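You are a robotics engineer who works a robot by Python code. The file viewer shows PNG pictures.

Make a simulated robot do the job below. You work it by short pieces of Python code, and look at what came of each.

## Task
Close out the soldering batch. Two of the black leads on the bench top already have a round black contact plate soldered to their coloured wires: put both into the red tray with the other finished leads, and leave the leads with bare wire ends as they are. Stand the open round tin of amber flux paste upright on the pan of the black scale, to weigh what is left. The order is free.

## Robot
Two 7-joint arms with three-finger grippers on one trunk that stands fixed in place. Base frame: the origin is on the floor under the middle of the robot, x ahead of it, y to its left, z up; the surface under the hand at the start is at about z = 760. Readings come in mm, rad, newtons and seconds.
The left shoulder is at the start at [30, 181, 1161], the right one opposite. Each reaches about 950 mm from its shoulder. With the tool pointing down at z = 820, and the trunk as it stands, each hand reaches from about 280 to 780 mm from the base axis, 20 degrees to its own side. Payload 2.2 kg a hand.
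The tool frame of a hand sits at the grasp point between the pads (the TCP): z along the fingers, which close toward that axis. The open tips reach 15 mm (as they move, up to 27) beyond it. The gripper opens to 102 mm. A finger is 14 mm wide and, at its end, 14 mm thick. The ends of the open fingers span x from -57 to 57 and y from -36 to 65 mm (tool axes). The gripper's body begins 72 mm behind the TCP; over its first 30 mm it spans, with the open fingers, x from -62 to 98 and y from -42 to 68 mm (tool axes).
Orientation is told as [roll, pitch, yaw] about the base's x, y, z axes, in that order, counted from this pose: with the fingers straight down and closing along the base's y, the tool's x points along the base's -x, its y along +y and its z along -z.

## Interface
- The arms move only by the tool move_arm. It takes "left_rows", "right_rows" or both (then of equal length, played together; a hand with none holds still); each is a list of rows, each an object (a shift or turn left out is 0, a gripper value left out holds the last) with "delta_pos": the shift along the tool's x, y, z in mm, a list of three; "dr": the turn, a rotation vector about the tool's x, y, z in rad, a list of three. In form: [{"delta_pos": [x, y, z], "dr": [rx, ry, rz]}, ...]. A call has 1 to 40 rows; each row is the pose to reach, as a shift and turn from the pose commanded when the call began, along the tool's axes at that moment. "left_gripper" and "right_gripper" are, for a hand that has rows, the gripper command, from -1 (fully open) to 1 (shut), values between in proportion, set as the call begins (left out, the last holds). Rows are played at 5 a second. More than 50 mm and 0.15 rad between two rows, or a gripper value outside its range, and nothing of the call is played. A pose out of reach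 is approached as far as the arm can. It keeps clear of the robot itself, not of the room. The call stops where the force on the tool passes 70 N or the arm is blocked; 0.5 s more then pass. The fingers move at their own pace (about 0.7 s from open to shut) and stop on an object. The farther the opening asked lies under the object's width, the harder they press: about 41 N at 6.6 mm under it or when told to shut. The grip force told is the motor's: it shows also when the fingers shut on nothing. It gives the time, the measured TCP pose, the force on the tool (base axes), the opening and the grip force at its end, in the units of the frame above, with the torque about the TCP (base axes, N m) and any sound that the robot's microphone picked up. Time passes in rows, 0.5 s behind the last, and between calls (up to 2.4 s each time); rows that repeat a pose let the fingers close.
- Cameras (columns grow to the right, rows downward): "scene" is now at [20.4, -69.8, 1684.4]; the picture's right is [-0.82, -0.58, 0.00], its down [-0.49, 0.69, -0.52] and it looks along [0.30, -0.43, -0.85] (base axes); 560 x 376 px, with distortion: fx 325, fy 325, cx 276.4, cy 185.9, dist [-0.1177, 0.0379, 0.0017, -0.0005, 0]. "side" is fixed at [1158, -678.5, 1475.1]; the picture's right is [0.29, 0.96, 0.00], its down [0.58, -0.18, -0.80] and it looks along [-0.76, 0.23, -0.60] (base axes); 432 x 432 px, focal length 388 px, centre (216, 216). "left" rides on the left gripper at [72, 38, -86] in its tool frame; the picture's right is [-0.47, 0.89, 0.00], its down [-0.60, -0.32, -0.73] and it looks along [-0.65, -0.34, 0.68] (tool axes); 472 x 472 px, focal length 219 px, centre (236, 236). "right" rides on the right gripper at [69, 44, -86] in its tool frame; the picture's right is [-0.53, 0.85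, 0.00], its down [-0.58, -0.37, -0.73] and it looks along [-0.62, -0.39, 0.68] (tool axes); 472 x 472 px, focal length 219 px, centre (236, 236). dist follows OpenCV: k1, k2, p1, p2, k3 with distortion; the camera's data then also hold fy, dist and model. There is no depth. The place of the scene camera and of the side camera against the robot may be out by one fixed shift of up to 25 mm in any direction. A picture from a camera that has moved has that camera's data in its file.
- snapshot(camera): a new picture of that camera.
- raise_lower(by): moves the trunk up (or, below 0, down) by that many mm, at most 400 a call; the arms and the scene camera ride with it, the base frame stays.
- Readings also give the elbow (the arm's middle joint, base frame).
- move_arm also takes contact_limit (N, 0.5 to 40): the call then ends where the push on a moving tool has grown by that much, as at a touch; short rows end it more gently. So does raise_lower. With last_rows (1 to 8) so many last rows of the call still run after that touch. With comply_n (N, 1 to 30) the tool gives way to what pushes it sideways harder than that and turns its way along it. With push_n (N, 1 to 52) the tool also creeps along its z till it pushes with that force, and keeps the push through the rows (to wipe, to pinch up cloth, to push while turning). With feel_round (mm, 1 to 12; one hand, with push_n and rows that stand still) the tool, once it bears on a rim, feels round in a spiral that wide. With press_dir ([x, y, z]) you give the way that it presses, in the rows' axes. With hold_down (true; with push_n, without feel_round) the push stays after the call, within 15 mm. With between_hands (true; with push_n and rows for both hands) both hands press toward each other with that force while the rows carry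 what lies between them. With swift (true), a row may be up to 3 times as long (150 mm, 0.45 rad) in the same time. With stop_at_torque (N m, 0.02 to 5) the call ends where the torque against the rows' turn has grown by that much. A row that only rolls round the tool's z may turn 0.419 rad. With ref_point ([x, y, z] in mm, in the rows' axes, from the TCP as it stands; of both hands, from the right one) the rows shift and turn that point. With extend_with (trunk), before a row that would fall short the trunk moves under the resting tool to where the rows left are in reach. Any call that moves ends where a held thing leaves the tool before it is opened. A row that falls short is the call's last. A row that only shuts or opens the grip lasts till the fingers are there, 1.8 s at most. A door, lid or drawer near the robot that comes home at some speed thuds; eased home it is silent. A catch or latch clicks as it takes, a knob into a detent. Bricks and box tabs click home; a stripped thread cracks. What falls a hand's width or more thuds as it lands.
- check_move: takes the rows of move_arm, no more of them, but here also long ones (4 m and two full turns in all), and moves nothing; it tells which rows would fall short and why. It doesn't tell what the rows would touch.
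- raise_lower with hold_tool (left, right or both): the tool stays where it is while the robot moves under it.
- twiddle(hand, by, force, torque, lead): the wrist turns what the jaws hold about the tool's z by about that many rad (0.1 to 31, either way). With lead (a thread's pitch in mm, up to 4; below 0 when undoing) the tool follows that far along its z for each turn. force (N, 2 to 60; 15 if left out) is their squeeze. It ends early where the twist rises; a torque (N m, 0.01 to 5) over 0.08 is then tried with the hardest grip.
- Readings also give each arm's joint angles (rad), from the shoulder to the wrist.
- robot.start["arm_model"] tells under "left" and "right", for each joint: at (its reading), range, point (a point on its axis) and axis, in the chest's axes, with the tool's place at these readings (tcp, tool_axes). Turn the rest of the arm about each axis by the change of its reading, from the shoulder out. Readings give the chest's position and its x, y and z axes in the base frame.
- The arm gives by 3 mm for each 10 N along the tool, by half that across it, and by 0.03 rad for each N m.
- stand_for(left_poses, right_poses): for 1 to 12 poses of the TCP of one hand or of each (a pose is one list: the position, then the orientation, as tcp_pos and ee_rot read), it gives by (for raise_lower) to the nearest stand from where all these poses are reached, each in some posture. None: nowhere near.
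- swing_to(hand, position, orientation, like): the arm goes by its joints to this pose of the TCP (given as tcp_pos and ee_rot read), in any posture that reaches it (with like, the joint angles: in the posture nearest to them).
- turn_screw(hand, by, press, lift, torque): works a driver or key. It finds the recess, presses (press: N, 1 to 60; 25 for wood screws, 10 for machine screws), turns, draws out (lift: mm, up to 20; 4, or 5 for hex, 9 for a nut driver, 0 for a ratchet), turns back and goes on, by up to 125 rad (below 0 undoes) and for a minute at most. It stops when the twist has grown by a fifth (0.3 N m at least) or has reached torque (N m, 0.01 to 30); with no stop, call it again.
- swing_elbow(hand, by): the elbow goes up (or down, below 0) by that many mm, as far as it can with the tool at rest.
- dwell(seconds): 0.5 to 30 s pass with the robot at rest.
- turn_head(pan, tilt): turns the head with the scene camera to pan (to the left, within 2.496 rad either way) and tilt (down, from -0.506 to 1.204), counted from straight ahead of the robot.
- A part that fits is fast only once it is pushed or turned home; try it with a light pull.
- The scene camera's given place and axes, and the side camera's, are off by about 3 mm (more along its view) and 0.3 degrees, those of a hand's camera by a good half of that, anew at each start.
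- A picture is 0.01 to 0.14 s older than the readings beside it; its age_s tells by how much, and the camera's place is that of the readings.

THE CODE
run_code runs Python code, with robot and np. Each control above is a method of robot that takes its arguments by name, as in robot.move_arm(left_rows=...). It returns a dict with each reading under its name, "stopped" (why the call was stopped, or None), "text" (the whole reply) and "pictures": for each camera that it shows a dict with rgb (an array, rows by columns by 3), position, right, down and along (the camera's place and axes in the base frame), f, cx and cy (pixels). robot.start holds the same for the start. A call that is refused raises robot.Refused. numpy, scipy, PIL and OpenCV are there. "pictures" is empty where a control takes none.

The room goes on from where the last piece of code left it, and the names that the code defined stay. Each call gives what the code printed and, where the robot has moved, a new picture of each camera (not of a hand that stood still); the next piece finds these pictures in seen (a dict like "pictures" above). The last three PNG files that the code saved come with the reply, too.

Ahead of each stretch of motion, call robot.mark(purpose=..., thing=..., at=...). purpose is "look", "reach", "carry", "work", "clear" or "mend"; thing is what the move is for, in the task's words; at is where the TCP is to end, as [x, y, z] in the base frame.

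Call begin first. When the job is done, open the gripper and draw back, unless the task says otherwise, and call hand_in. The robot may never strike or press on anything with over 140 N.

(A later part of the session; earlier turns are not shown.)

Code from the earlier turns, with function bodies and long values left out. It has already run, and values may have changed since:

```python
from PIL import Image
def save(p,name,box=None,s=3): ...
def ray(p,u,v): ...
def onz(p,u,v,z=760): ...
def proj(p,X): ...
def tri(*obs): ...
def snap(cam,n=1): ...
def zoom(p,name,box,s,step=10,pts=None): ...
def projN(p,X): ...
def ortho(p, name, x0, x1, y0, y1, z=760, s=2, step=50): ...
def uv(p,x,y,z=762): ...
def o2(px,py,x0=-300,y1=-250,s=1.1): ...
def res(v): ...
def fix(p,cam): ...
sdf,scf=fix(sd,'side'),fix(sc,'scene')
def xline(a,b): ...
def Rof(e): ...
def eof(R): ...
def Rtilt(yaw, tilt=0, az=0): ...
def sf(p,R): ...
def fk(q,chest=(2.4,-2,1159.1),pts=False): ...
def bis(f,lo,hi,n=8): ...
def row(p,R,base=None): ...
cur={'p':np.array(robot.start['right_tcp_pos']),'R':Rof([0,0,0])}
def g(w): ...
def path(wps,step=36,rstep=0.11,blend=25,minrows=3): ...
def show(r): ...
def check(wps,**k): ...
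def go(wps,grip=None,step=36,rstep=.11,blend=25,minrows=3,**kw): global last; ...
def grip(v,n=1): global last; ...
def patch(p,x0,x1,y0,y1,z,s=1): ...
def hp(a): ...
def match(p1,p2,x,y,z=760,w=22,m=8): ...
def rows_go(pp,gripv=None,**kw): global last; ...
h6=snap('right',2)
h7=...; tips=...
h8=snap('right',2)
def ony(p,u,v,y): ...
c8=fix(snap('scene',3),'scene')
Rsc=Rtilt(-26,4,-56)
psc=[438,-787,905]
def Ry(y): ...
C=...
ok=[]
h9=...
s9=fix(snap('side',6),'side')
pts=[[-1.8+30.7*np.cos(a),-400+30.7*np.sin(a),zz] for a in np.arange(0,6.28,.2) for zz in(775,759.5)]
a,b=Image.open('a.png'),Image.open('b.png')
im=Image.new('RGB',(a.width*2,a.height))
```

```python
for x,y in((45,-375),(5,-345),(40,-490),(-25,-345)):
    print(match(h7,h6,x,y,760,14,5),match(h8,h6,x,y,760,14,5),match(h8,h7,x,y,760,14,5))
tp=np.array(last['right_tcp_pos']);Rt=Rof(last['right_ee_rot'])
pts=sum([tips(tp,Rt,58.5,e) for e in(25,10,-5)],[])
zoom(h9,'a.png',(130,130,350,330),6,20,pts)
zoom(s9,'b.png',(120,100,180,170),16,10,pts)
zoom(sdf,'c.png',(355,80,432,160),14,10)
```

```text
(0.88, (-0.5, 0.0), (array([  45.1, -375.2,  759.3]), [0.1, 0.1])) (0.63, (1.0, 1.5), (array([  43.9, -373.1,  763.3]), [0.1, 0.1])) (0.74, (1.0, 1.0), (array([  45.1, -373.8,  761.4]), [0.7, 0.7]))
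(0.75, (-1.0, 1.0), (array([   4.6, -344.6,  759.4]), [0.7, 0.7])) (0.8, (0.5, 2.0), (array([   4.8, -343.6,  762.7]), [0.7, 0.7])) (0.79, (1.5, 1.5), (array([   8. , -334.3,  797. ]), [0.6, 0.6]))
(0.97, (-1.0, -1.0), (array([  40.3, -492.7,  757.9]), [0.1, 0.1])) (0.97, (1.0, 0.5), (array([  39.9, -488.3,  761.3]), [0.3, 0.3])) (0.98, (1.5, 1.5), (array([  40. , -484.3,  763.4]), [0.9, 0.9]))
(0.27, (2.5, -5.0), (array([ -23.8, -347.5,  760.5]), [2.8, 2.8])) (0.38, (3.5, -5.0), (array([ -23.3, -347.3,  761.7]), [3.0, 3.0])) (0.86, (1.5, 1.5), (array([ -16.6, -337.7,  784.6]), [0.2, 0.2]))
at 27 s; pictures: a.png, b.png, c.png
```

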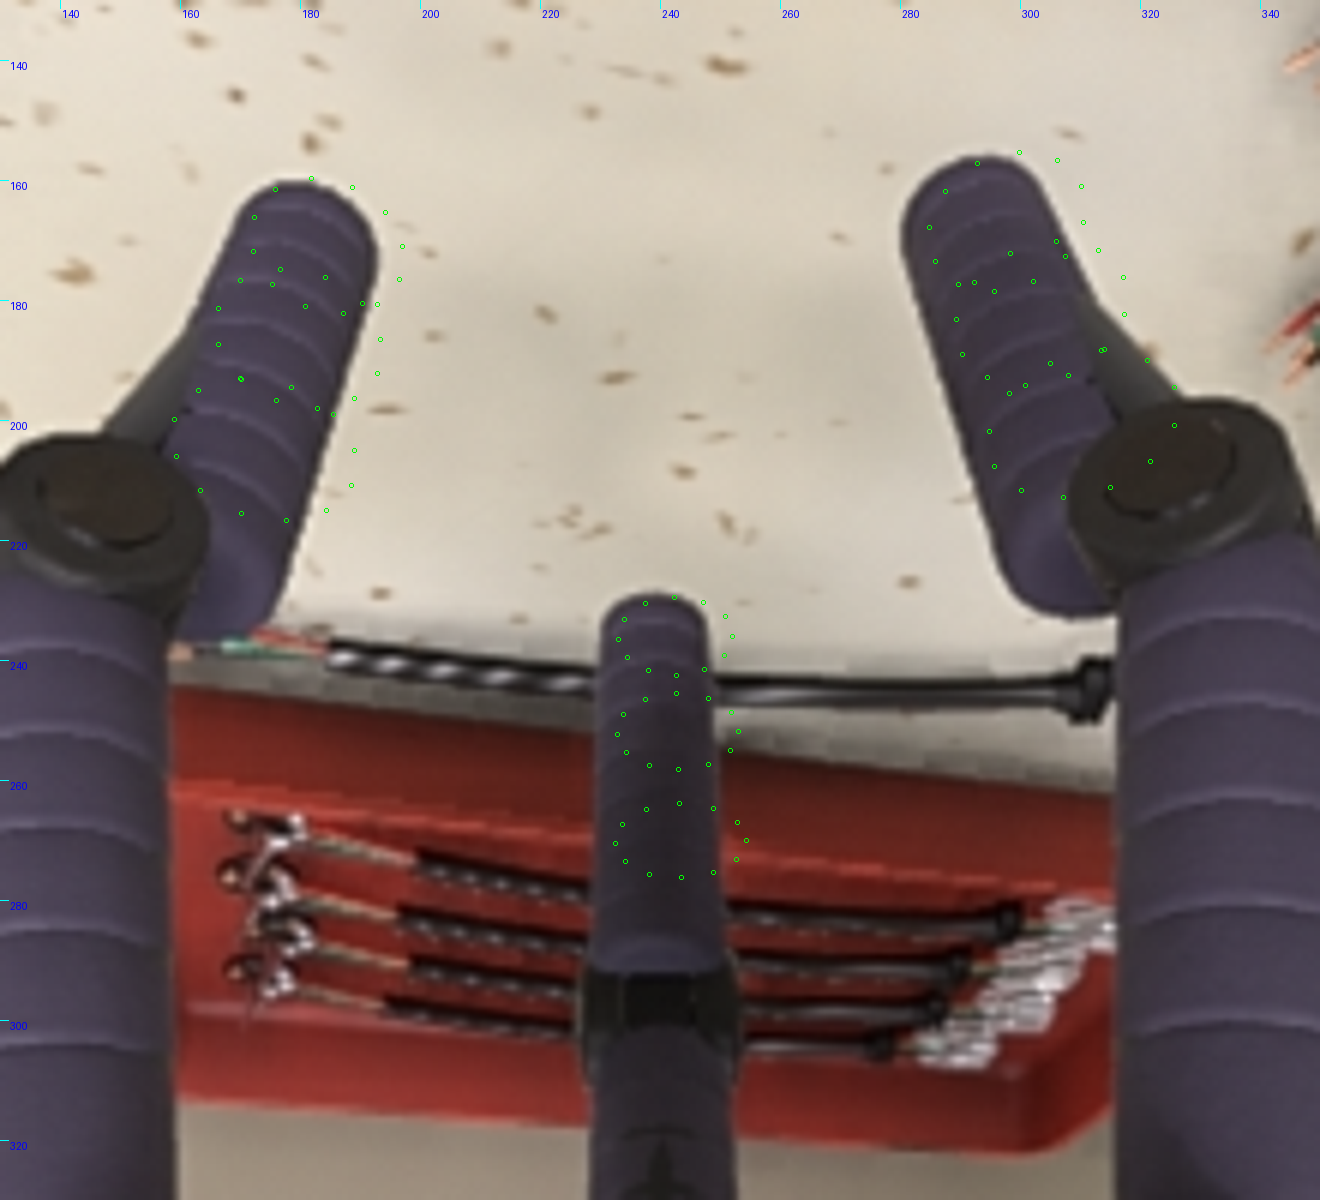

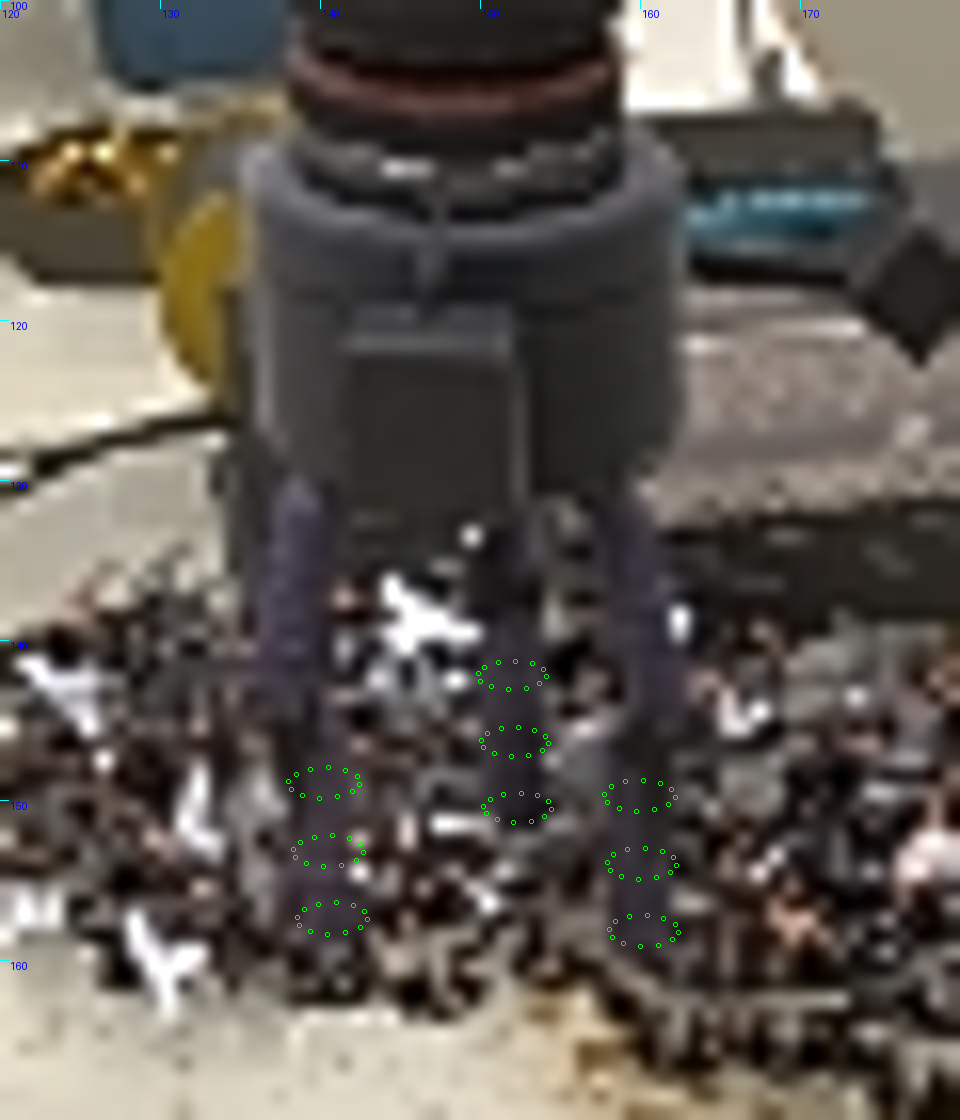

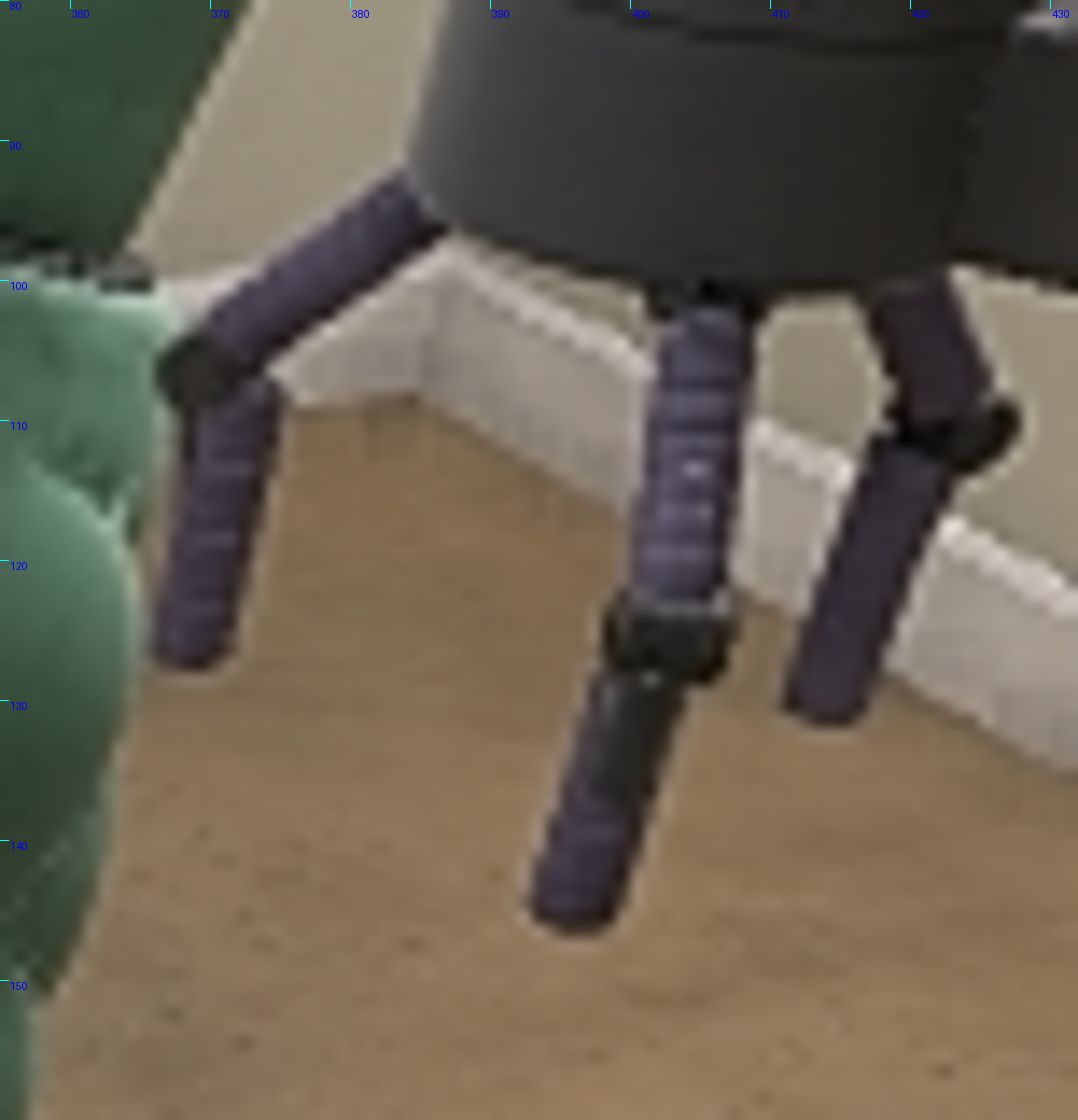

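```python
Rtin=Rtilt(-69);ptin=np.array([-2.5,-409.5,787.5]);pre=ptin+[0,0,32]
w=[([-1,-430,850],Rtilt(-66)),(pre,Rtin)]
t=robot.check_move(right_rows=[row(*x) for x in path(w,step=32)]+[row(ptin,Rtin)])['text'];print(t)
if t.startswith('every'):
    robot.mark(purpose='mend',thing='tin of flux paste that slipped from the fingers',at=list(map(float,ptin)))
    r=go(w,grip=g(75),step=32)
    h10=snap('right',2)
    pts=[[ptin[0]+30.7*np.cos(a),ptin[1]+30.7*np.sin(a),zz] for a in np.arange(0,6.28,.2) for zz in(775,759.5)]
    zoom(h10,'a.png',(100,40,380,280),4.5,20,pts+tips(ptin,Rtin,73,23))
    ortho(h10,'c.png',-100,80,-500,-310,775,5,20)
```

```text
every row is in reach
{'stopped': None, 'clock': 28.9, 'right_tcp_pos': [-1.8, -410.7, 818.6], 'right_ee_rot': [0.005, 0.004, -1.2], 'right_force': [-0.1, -0.1, -0.1], 'right_ft_torque': [-0.01, 0.01, -0.01], 'right_gripper_width': 73.2, 'right_finger_force': 0.0, 'right_joint angles': [1.707, -0.332, 1.11, 2.0, 1.169, 0.054, -1.663], 'right_elbow': [17.1, -368.3, 1397.2], 'chest position': [2.4, -0.7, 1159.9]}
at 29 s; pictures: scene, right, side, a.png, c.png
```

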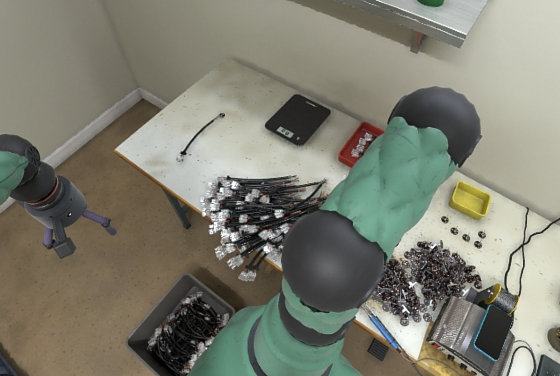

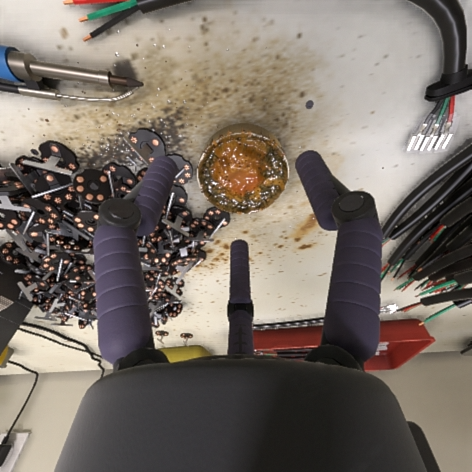

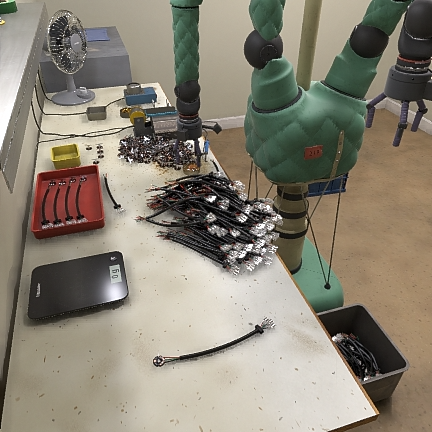

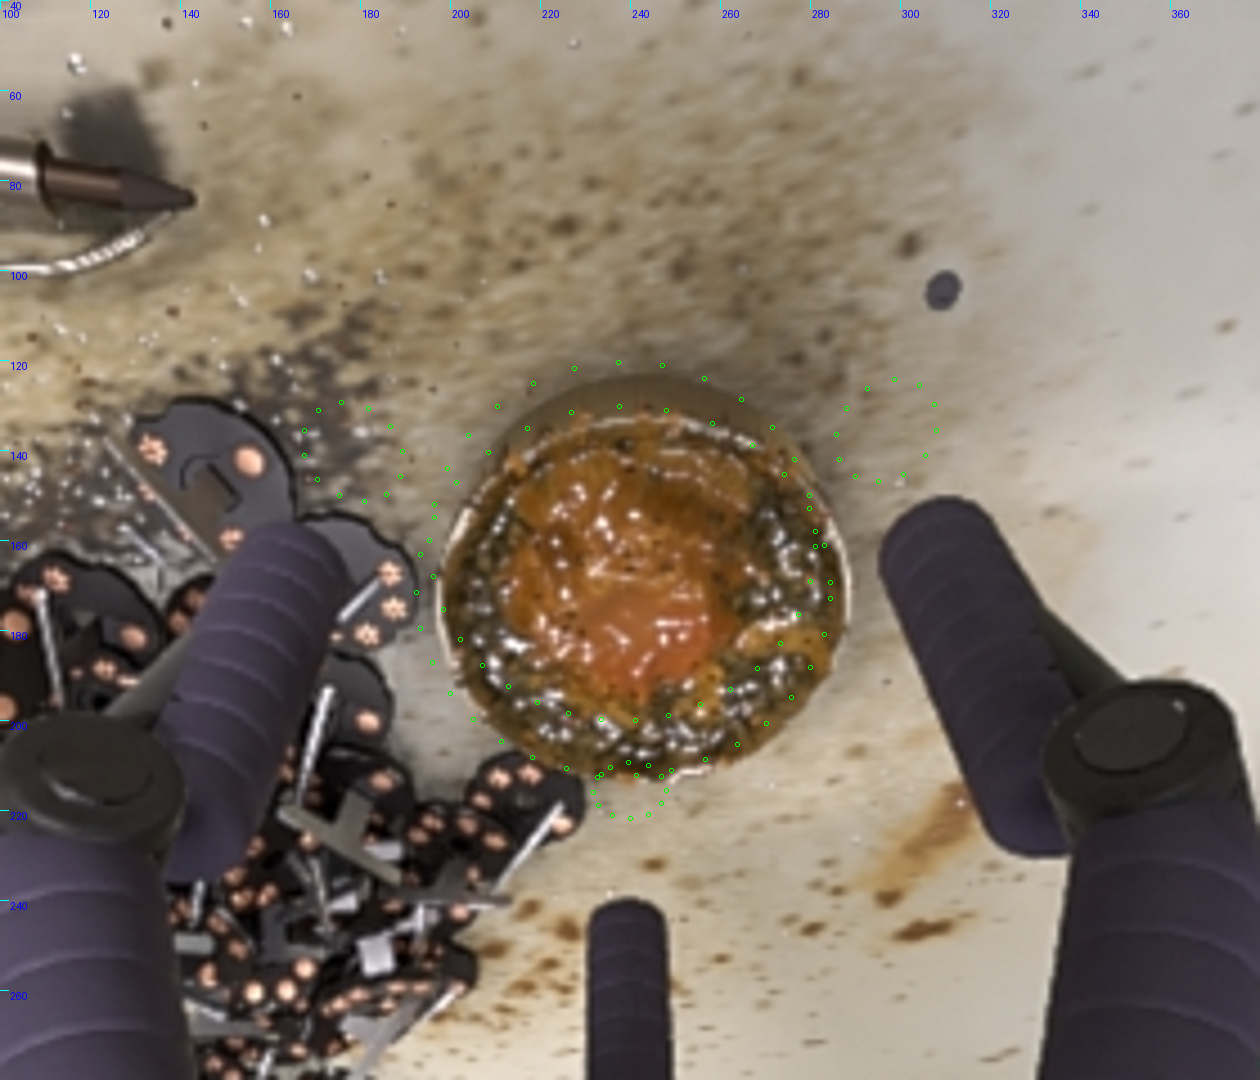

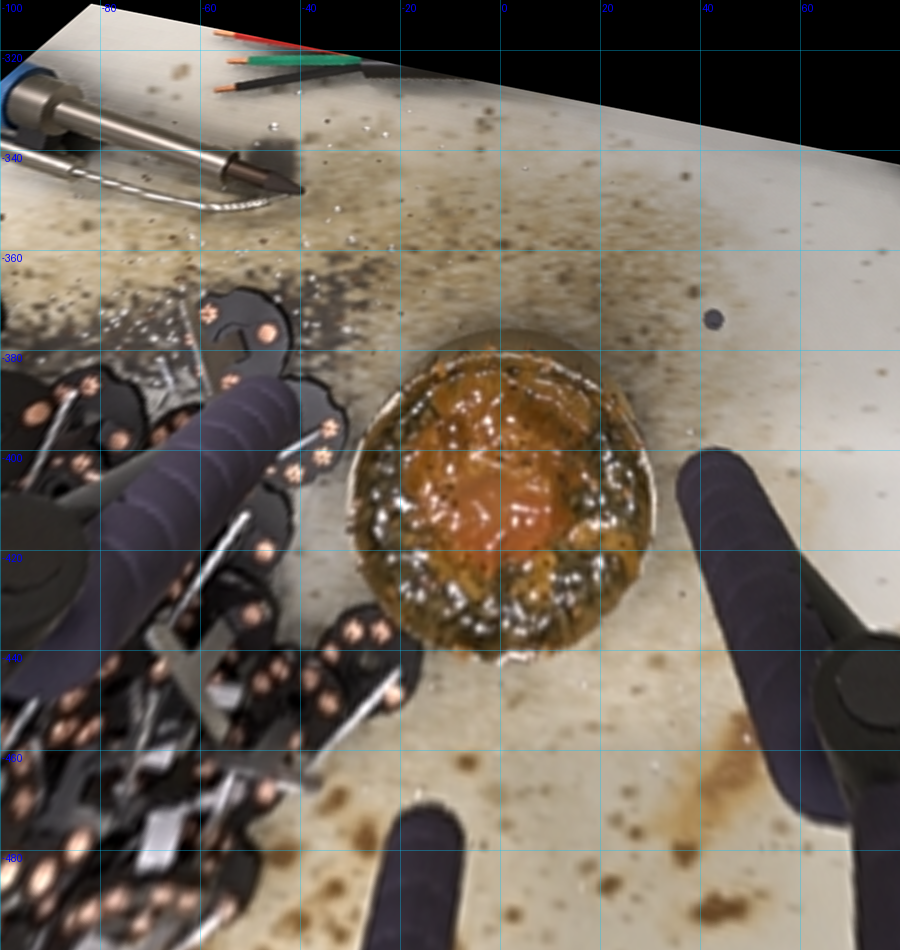

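```python
ptin=np.array([1,-410.3,788.])
r=rows_go([(ptin+[0,0,d],Rtin) for d in(22,10,3,0)],contact_limit=5)
if not r['stopped'] and np.linalg.norm(np.array(r['right_tcp_pos'])-ptin)<3:
    r=grip(g(44))
h11=snap('right',2)
pts=[[0.3+30.7*np.cos(a),-411+30.7*np.sin(a),zz] for a in np.arange(0,6.28,.2) for zz in(775,759.5)]
zoom(h11,'a.png',(150,120,330,280),7,20,pts)
Rsc=Rtilt(-35,2,-56);psc=np.array([436,-783,905.])
print(np.linalg.norm(psc-Rsc[:,2]*228-[30,-181,1161]))
for x in(5,25,60): check([([2,-412,840],Rtin),([x,-550,865],Rtilt(-58)),(psc,Rsc)],step=32)
```

```text
{'stopped': None, 'clock': 30.7, 'right_tcp_pos': [-0.5, -412.1, 787.9], 'right_ee_rot': [0.005, 0.006, -1.2], 'right_force': [0.1, 0.1, 0.1], 'right_ft_torque': [-0.01, -0.03, 0.03], 'right_gripper_width': 73.2, 'right_finger_force': 0.0, 'right_joint angles': [1.691, -0.351, 1.297, 1.834, 1.178, 0.047, -1.66], 'right_elbow': [16.6, -371.1, 1362.1], 'chest position': [2.4, -0.7, 1159.9]}
{'stopped': None, 'clock': 31.7, 'right_tcp_pos': [-1.4, -410.6, 785.5], 'right_ee_rot': [0.006, -0.002, -1.202], 'right_force': [0.5, 0.2, 0.5], 'right_ft_torque': [0.0, -0.01, 0.01], 'right_gripper_width': 57.7, 'right_finger_force': 41.3, 'right_joint angles': [1.696, -0.377, 1.325, 1.824, 1.178, 0.054, -1.663], 'right_elbow': [16.8, -364.9, 1362.5], 'chest position': [2.4, -0.7, 1159.9]}
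718.7069133731275
every row is in reach
every row is in reach
every row is in reach
at 32 s; pictures: scene, right, side, a.png
```

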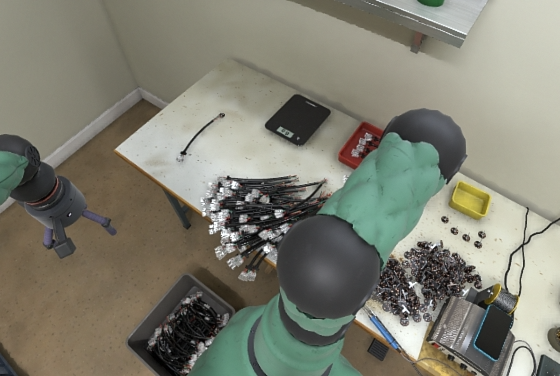

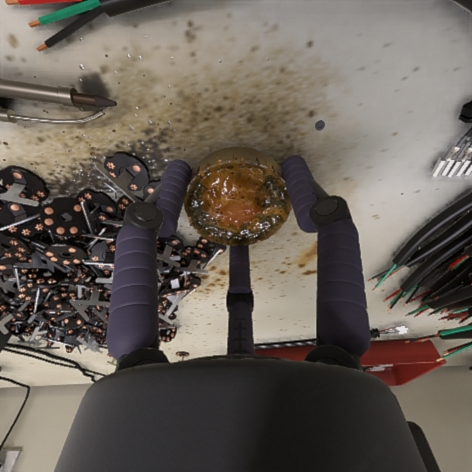

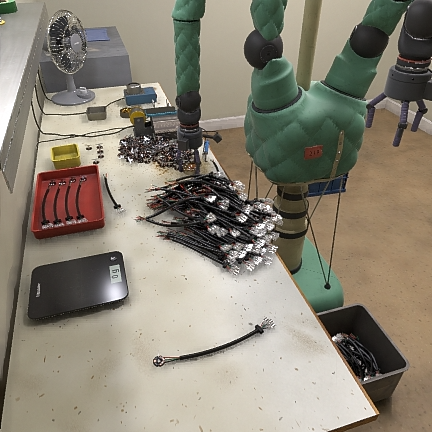

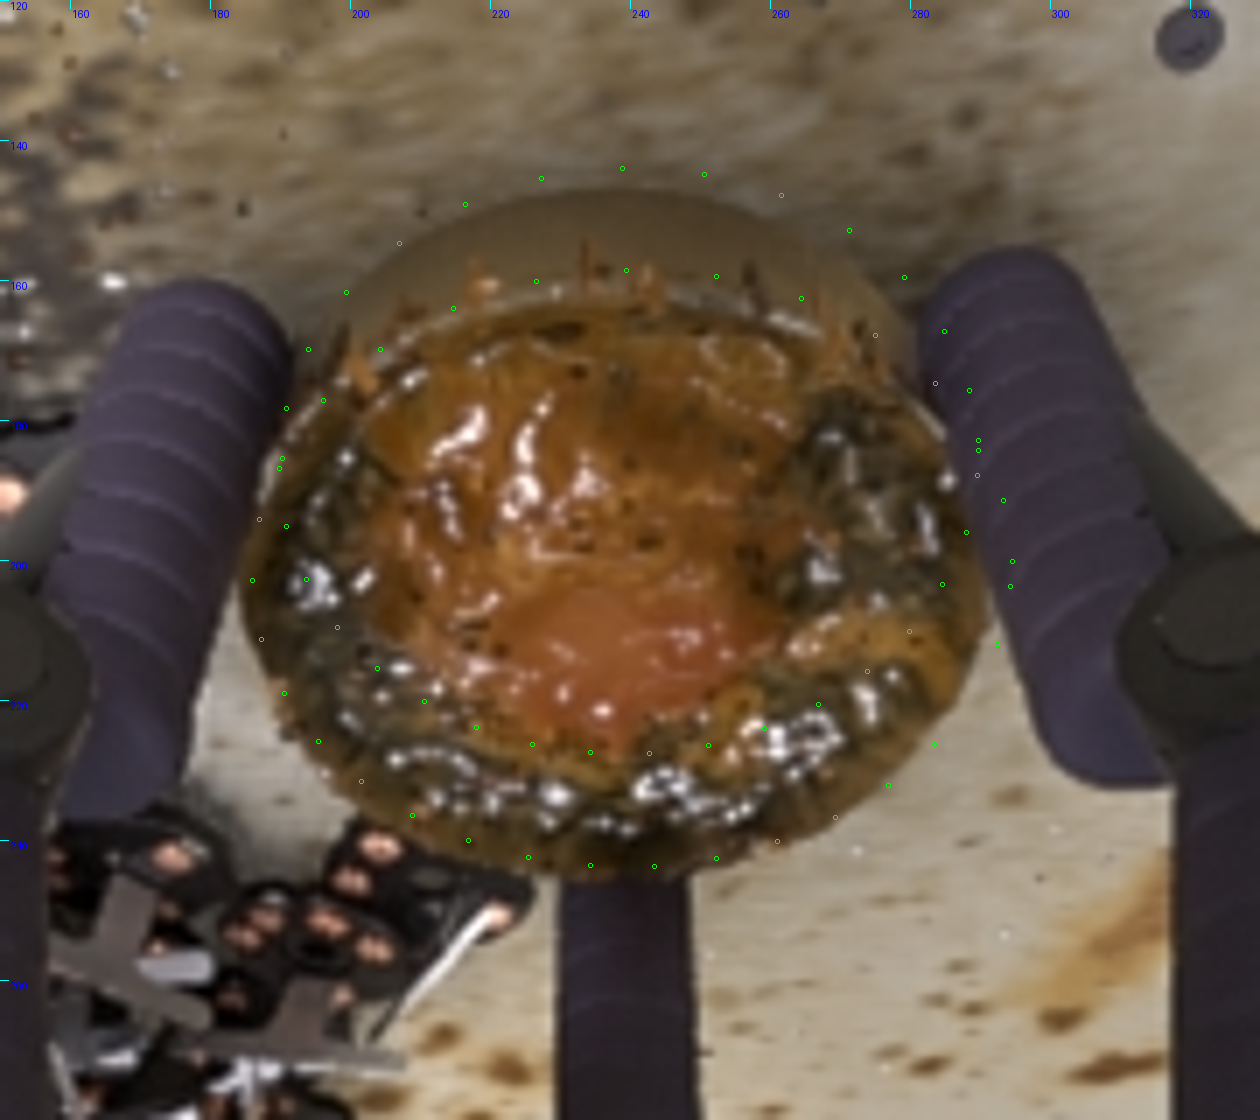

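```python
robot.mark(purpose='carry',thing='tin of flux paste, onto the pan of the black scale',at=[436,-783,805])
r=rows_go([(ptin+[0,0,d],Rtin) for d in(4,12,22,30)])
h12=snap('right',2)
zoom(h12,'a.png',(150,120,330,280),7,20)
```

```text
{'stopped': None, 'clock': 33.1, 'right_tcp_pos': [1.5, -410.0, 816.6], 'right_ee_rot': [0.006, -0.003, -1.202], 'right_force': [0.2, 0.1, 0.4], 'right_ft_torque': [0.0, -0.02, 0.01], 'right_gripper_width': 57.7, 'right_finger_force': 40.8, 'right_joint angles': [1.698, -0.36, 1.15, 1.979, 1.148, 0.056, -1.637], 'right_elbow': [17.7, -367.6, 1391.8], 'chest position': [2.4, -0.7, 1159.9]}
at 33 s; pictures: scene, right, side, a.png
```

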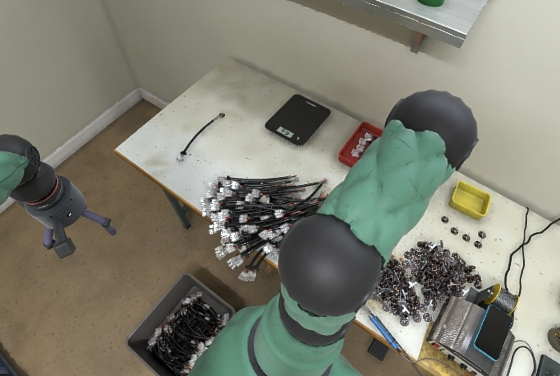

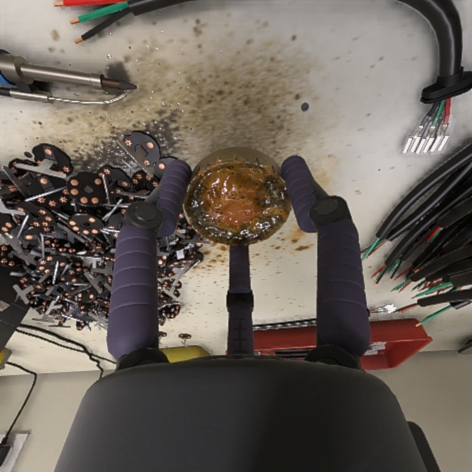

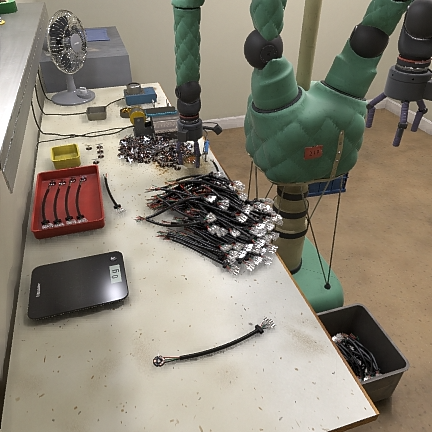

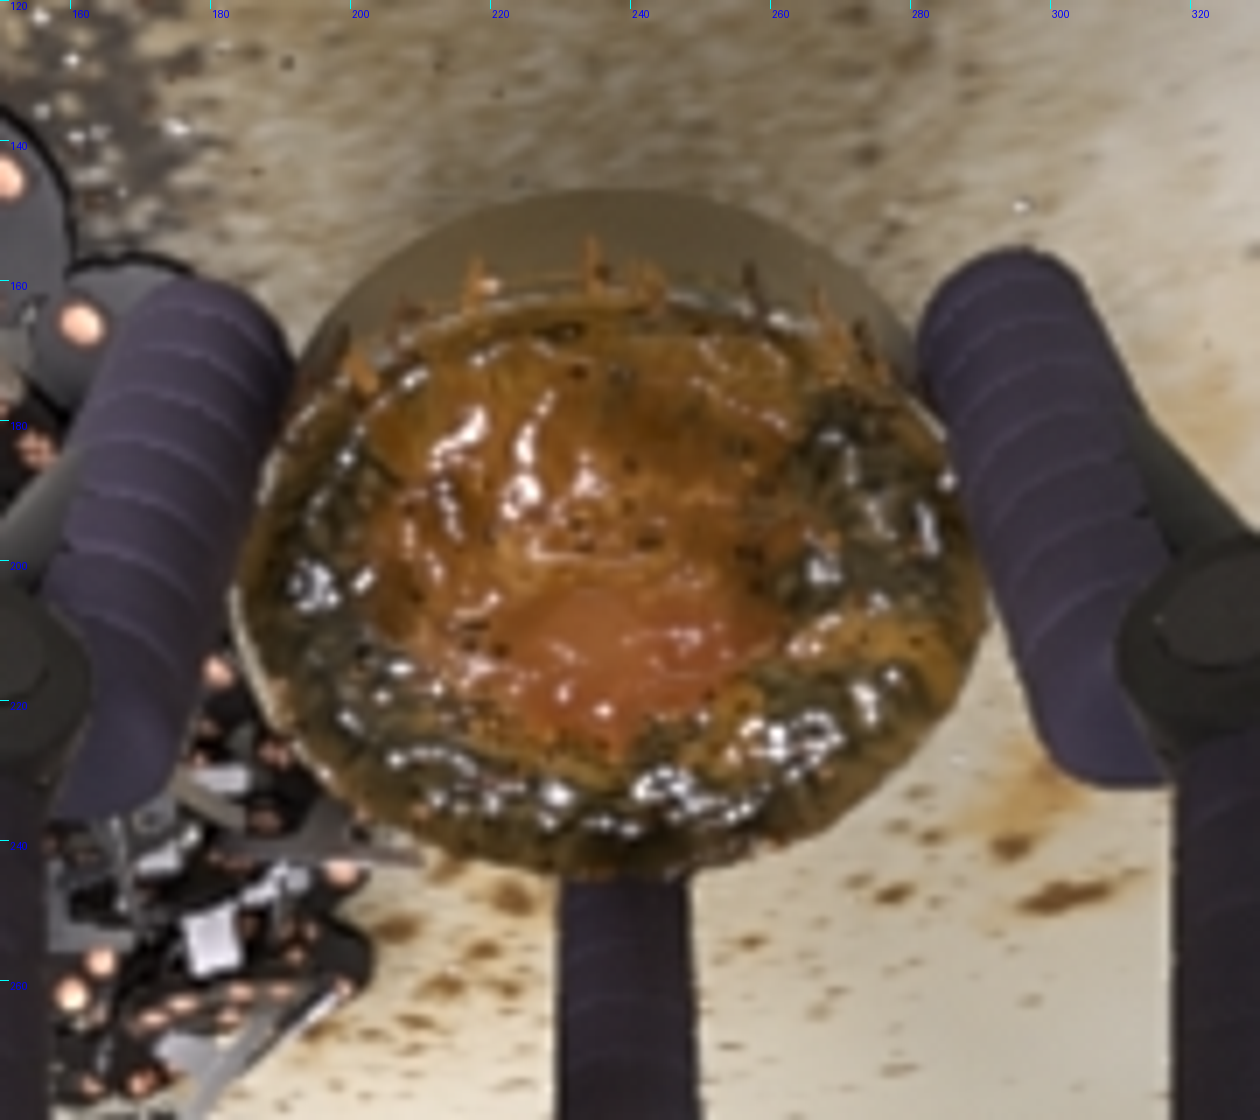

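```python
w=[([35,-560,855],Rtilt(-58)),(psc,Rsc)]
t=robot.check_move(right_rows=[row(*x) for x in path(w,step=30,blend=60)])['text'];print(t)
if t.startswith('every'):
    r=go(w,step=30,blend=60)
    if not r['stopped'] and r['right_finger_force']>30:
        h13=snap('right',2)
        r=robot.raise_lower(by=-88);last=r;print(r['text']);cur['p']=cur['p']+[0,0,-88]
h14=snap('right',2);s14=fix(snap('side',3),'side')
zoom(h14,'a.png',(0,0,472,472),2.5,20);zoom(s14,'b.png',(0,150,200,340),5,20)
ortho(h13,'c.png',330,570,-930,-670,777,4,20)
```

```text
every row is in reach
{'stopped': None, 'clock': 40.3, 'right_tcp_pos': [433.7, -783.2, 903.9], 'right_ee_rot': [-0.017, -0.034, -0.612], 'right_force': [0.0, 0.2, 0.5], 'right_ft_torque': [-0.01, 0.01, -0.01], 'right_gripper_width': 57.0, 'right_finger_force': 40.9, 'right_joint angles': [0.96, 0.995, 0.129, 0.464, -0.211, 1.229, -0.314], 'right_elbow': [225.5, -493.4, 1202.3], 'chest position': [4.0, -3.5, 1158.8]}
clock: 42.0
left_tcp_pos: [492.5, -50.3, 997.8]
left_ee_rot: [0.002, 0.0, 0.0]
left_force: [0.2, 0.5, 0.0]
left_ft_torque: [0.01, -0.02, -0.03]
left_gripper_width: 100.2
left_finger_force: 0.1
left_joint angles: [-0.529, 0.471, 0.335, 1.485, -0.347, 1.056, 0.731]
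left_elbow: [242.4, 156.8, 1366.8]
right_tcp_pos: [432.6, -784.3, 817.9]
right_ee_rot: [-0.017, -0.035, -0.611]
right_force: [0.4, -0.5, 0.4]
right_ft_torque: [0.01, 0.02, 0.02]
right_gripper_width: 57.0
right_finger_force: 40.6
right_joint angles: [0.96, 0.997, 0.138, 0.445, -0.209, 1.236, -0.318]
right_elbow: [229.0, -494.2, 1114.3]
trunk travel left (down, up): [-157.0, 383.0]
chest position: [3.2, -3.6, 1071.6]
chest axes: [[1.0, 0.0, -0.0029], [0.0, 1.0, 0.0026], [0.0029, -0.0026, 1.0]]
head pan, tilt: [-0.953, 1.016]
at 42 s; pictures: scene, right, left, side, a.png, b.png, c.png
```

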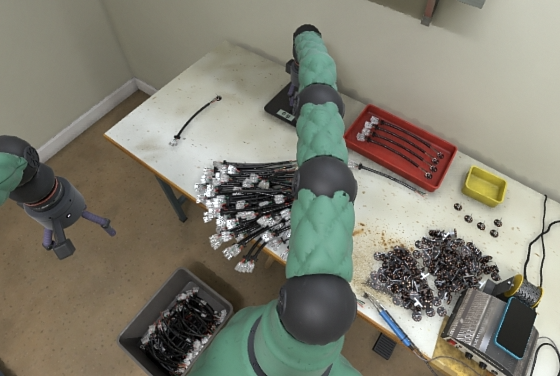

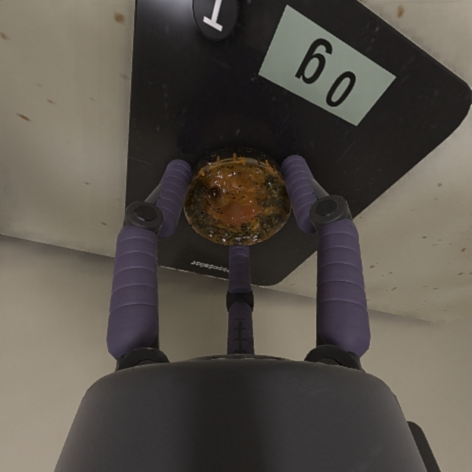

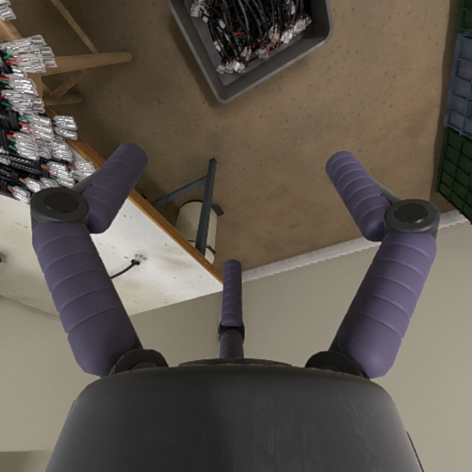

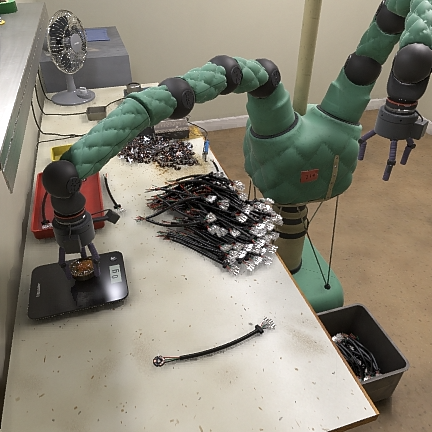

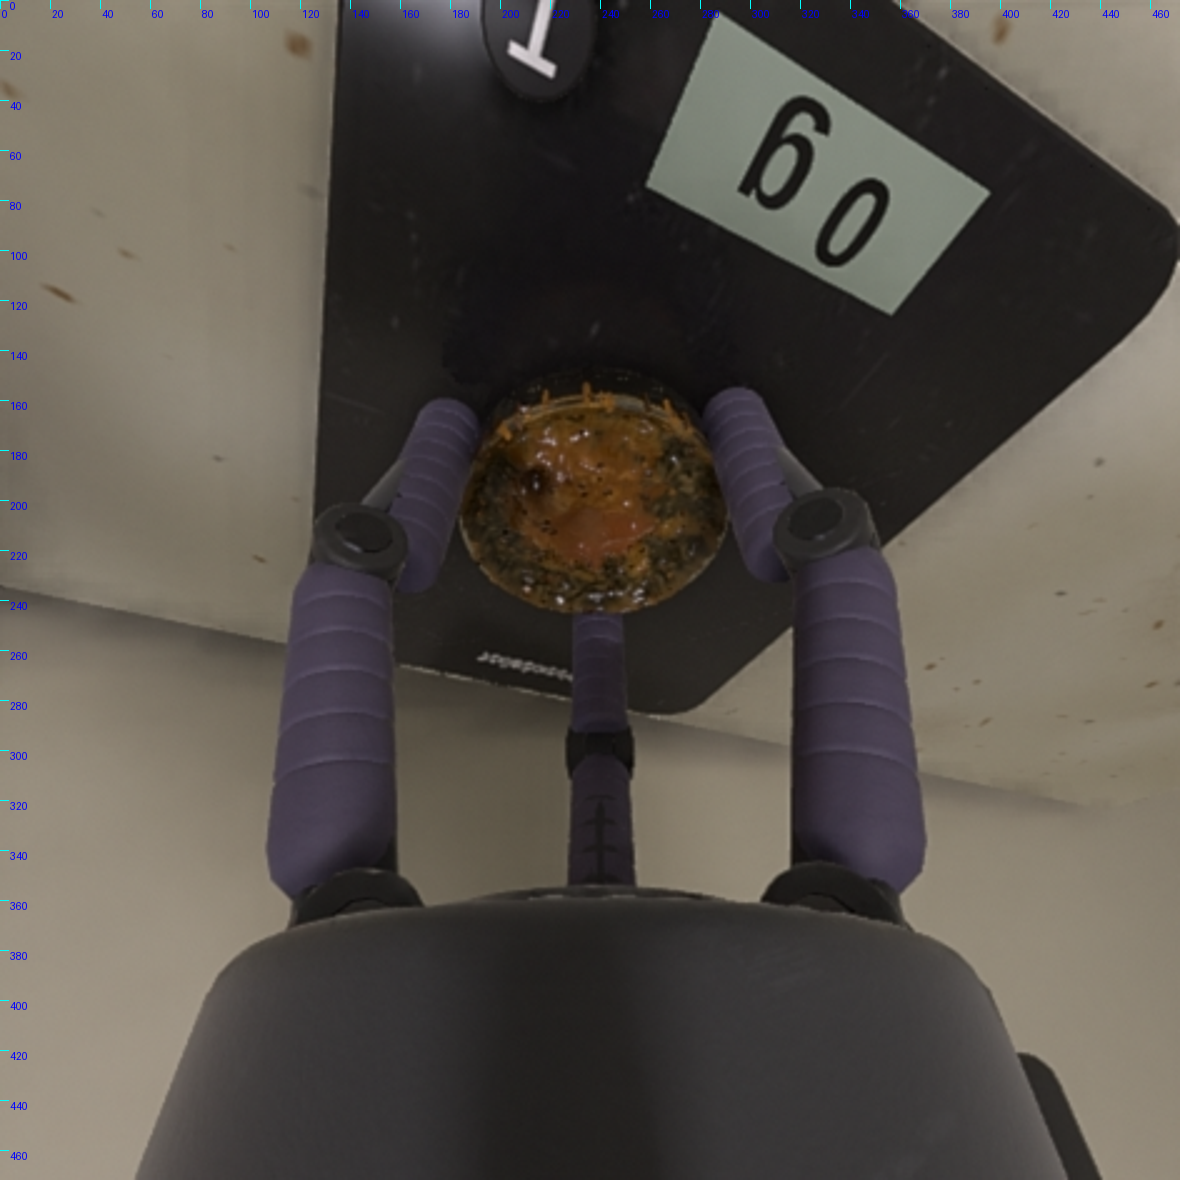

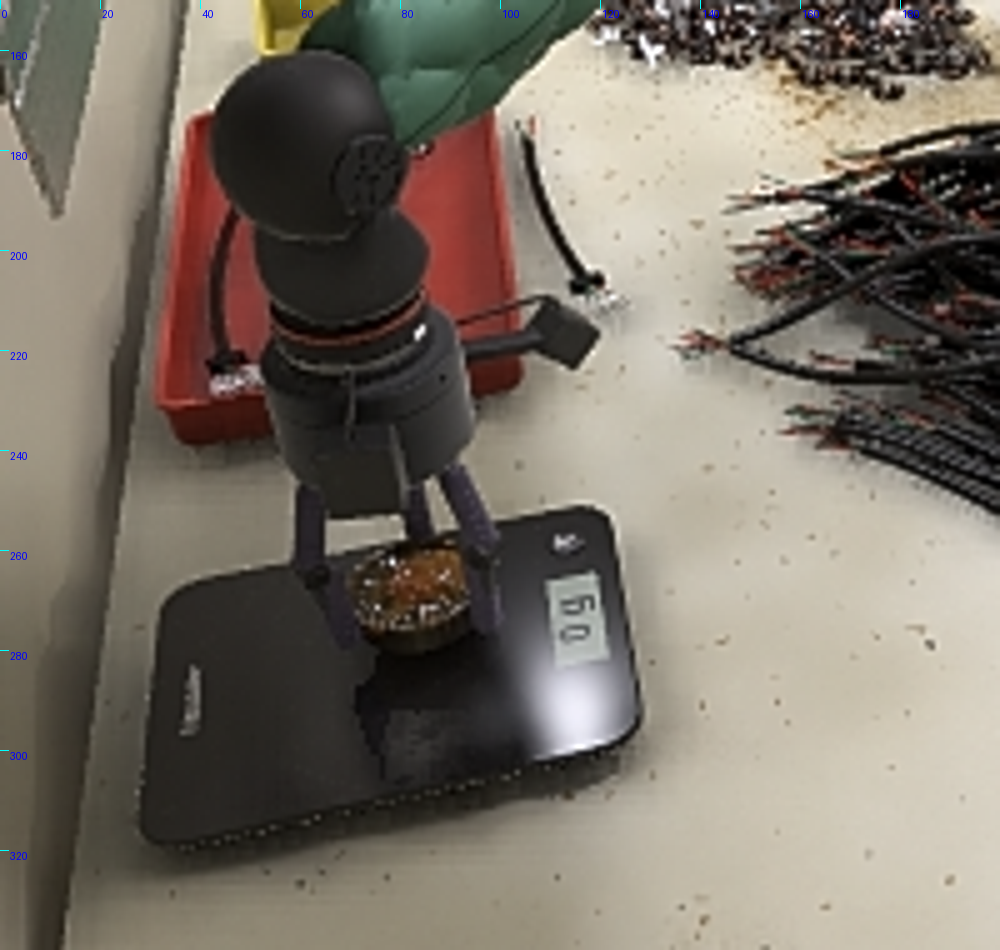

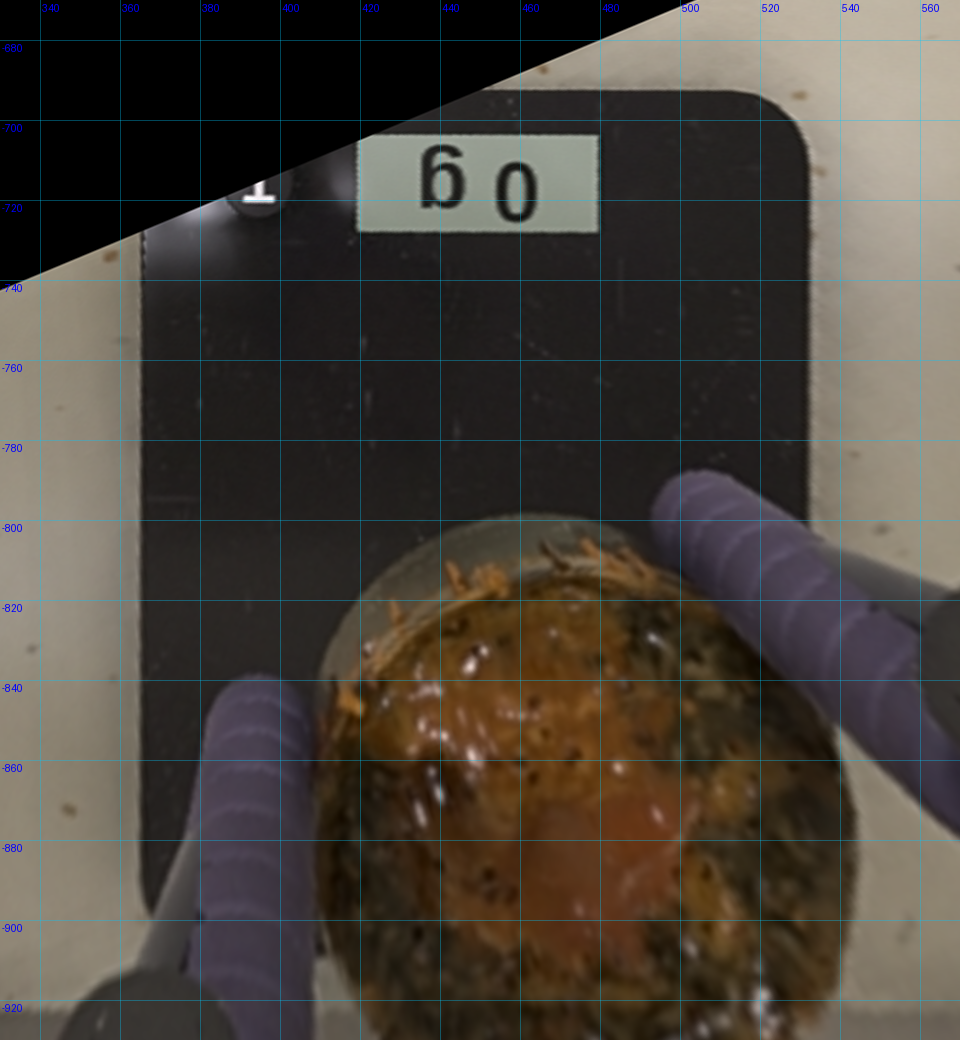

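```python
print(tri((h14,892/2.5,315/2.5),(h13,*proj(h13,[479.7,-728,777]))),tri((h14,646/2.5,186/2.5),(s14,546/5,150+425/5)))
pp=[([436,-784,z],Rsc) for z in(811,807.5,806,804.5,803,801.5,800,798.5)]
print(robot.check_move(right_rows=[row(*x) for x in pp])['text'])
r=rows_go(pp,contact_limit=2.5)
h15=snap('right',2);zoom(h15,'a.png',(0,0,472,472),2.5,20)
```

```text
(array([ 481.5, -728.3,  772.4]), [0.2, 0.2]) (array([ 404.2, -712.2,  861.7]), [0.4, 0.4])
every row is in reach
{'stopped': "stopped in row 6 (right hand): the force on the tool changed by as much as was asked; the commanded pose now lies on the row's line, as far along as the tool got", 'clock': 43.7, 'right_tcp_pos': [432.7, -784.1, 805.1], 'right_ee_rot': [-0.014, -0.033, -0.609], 'right_force': [-0.3, 0.6, 0.6], 'right_ft_torque': [0.05, 0.02, 0.04], 'right_gripper_width': 57.0, 'right_finger_force': 40.9, 'right_joint angles': [0.963, 1.037, 0.119, 0.422, -0.208, 1.239, -0.323], 'right_elbow': [228.4, -494.5, 1102.9], 'chest position': [3.2, -3.5, 1071.4]}
at 44 s; pictures: scene, right, side, a.png
```

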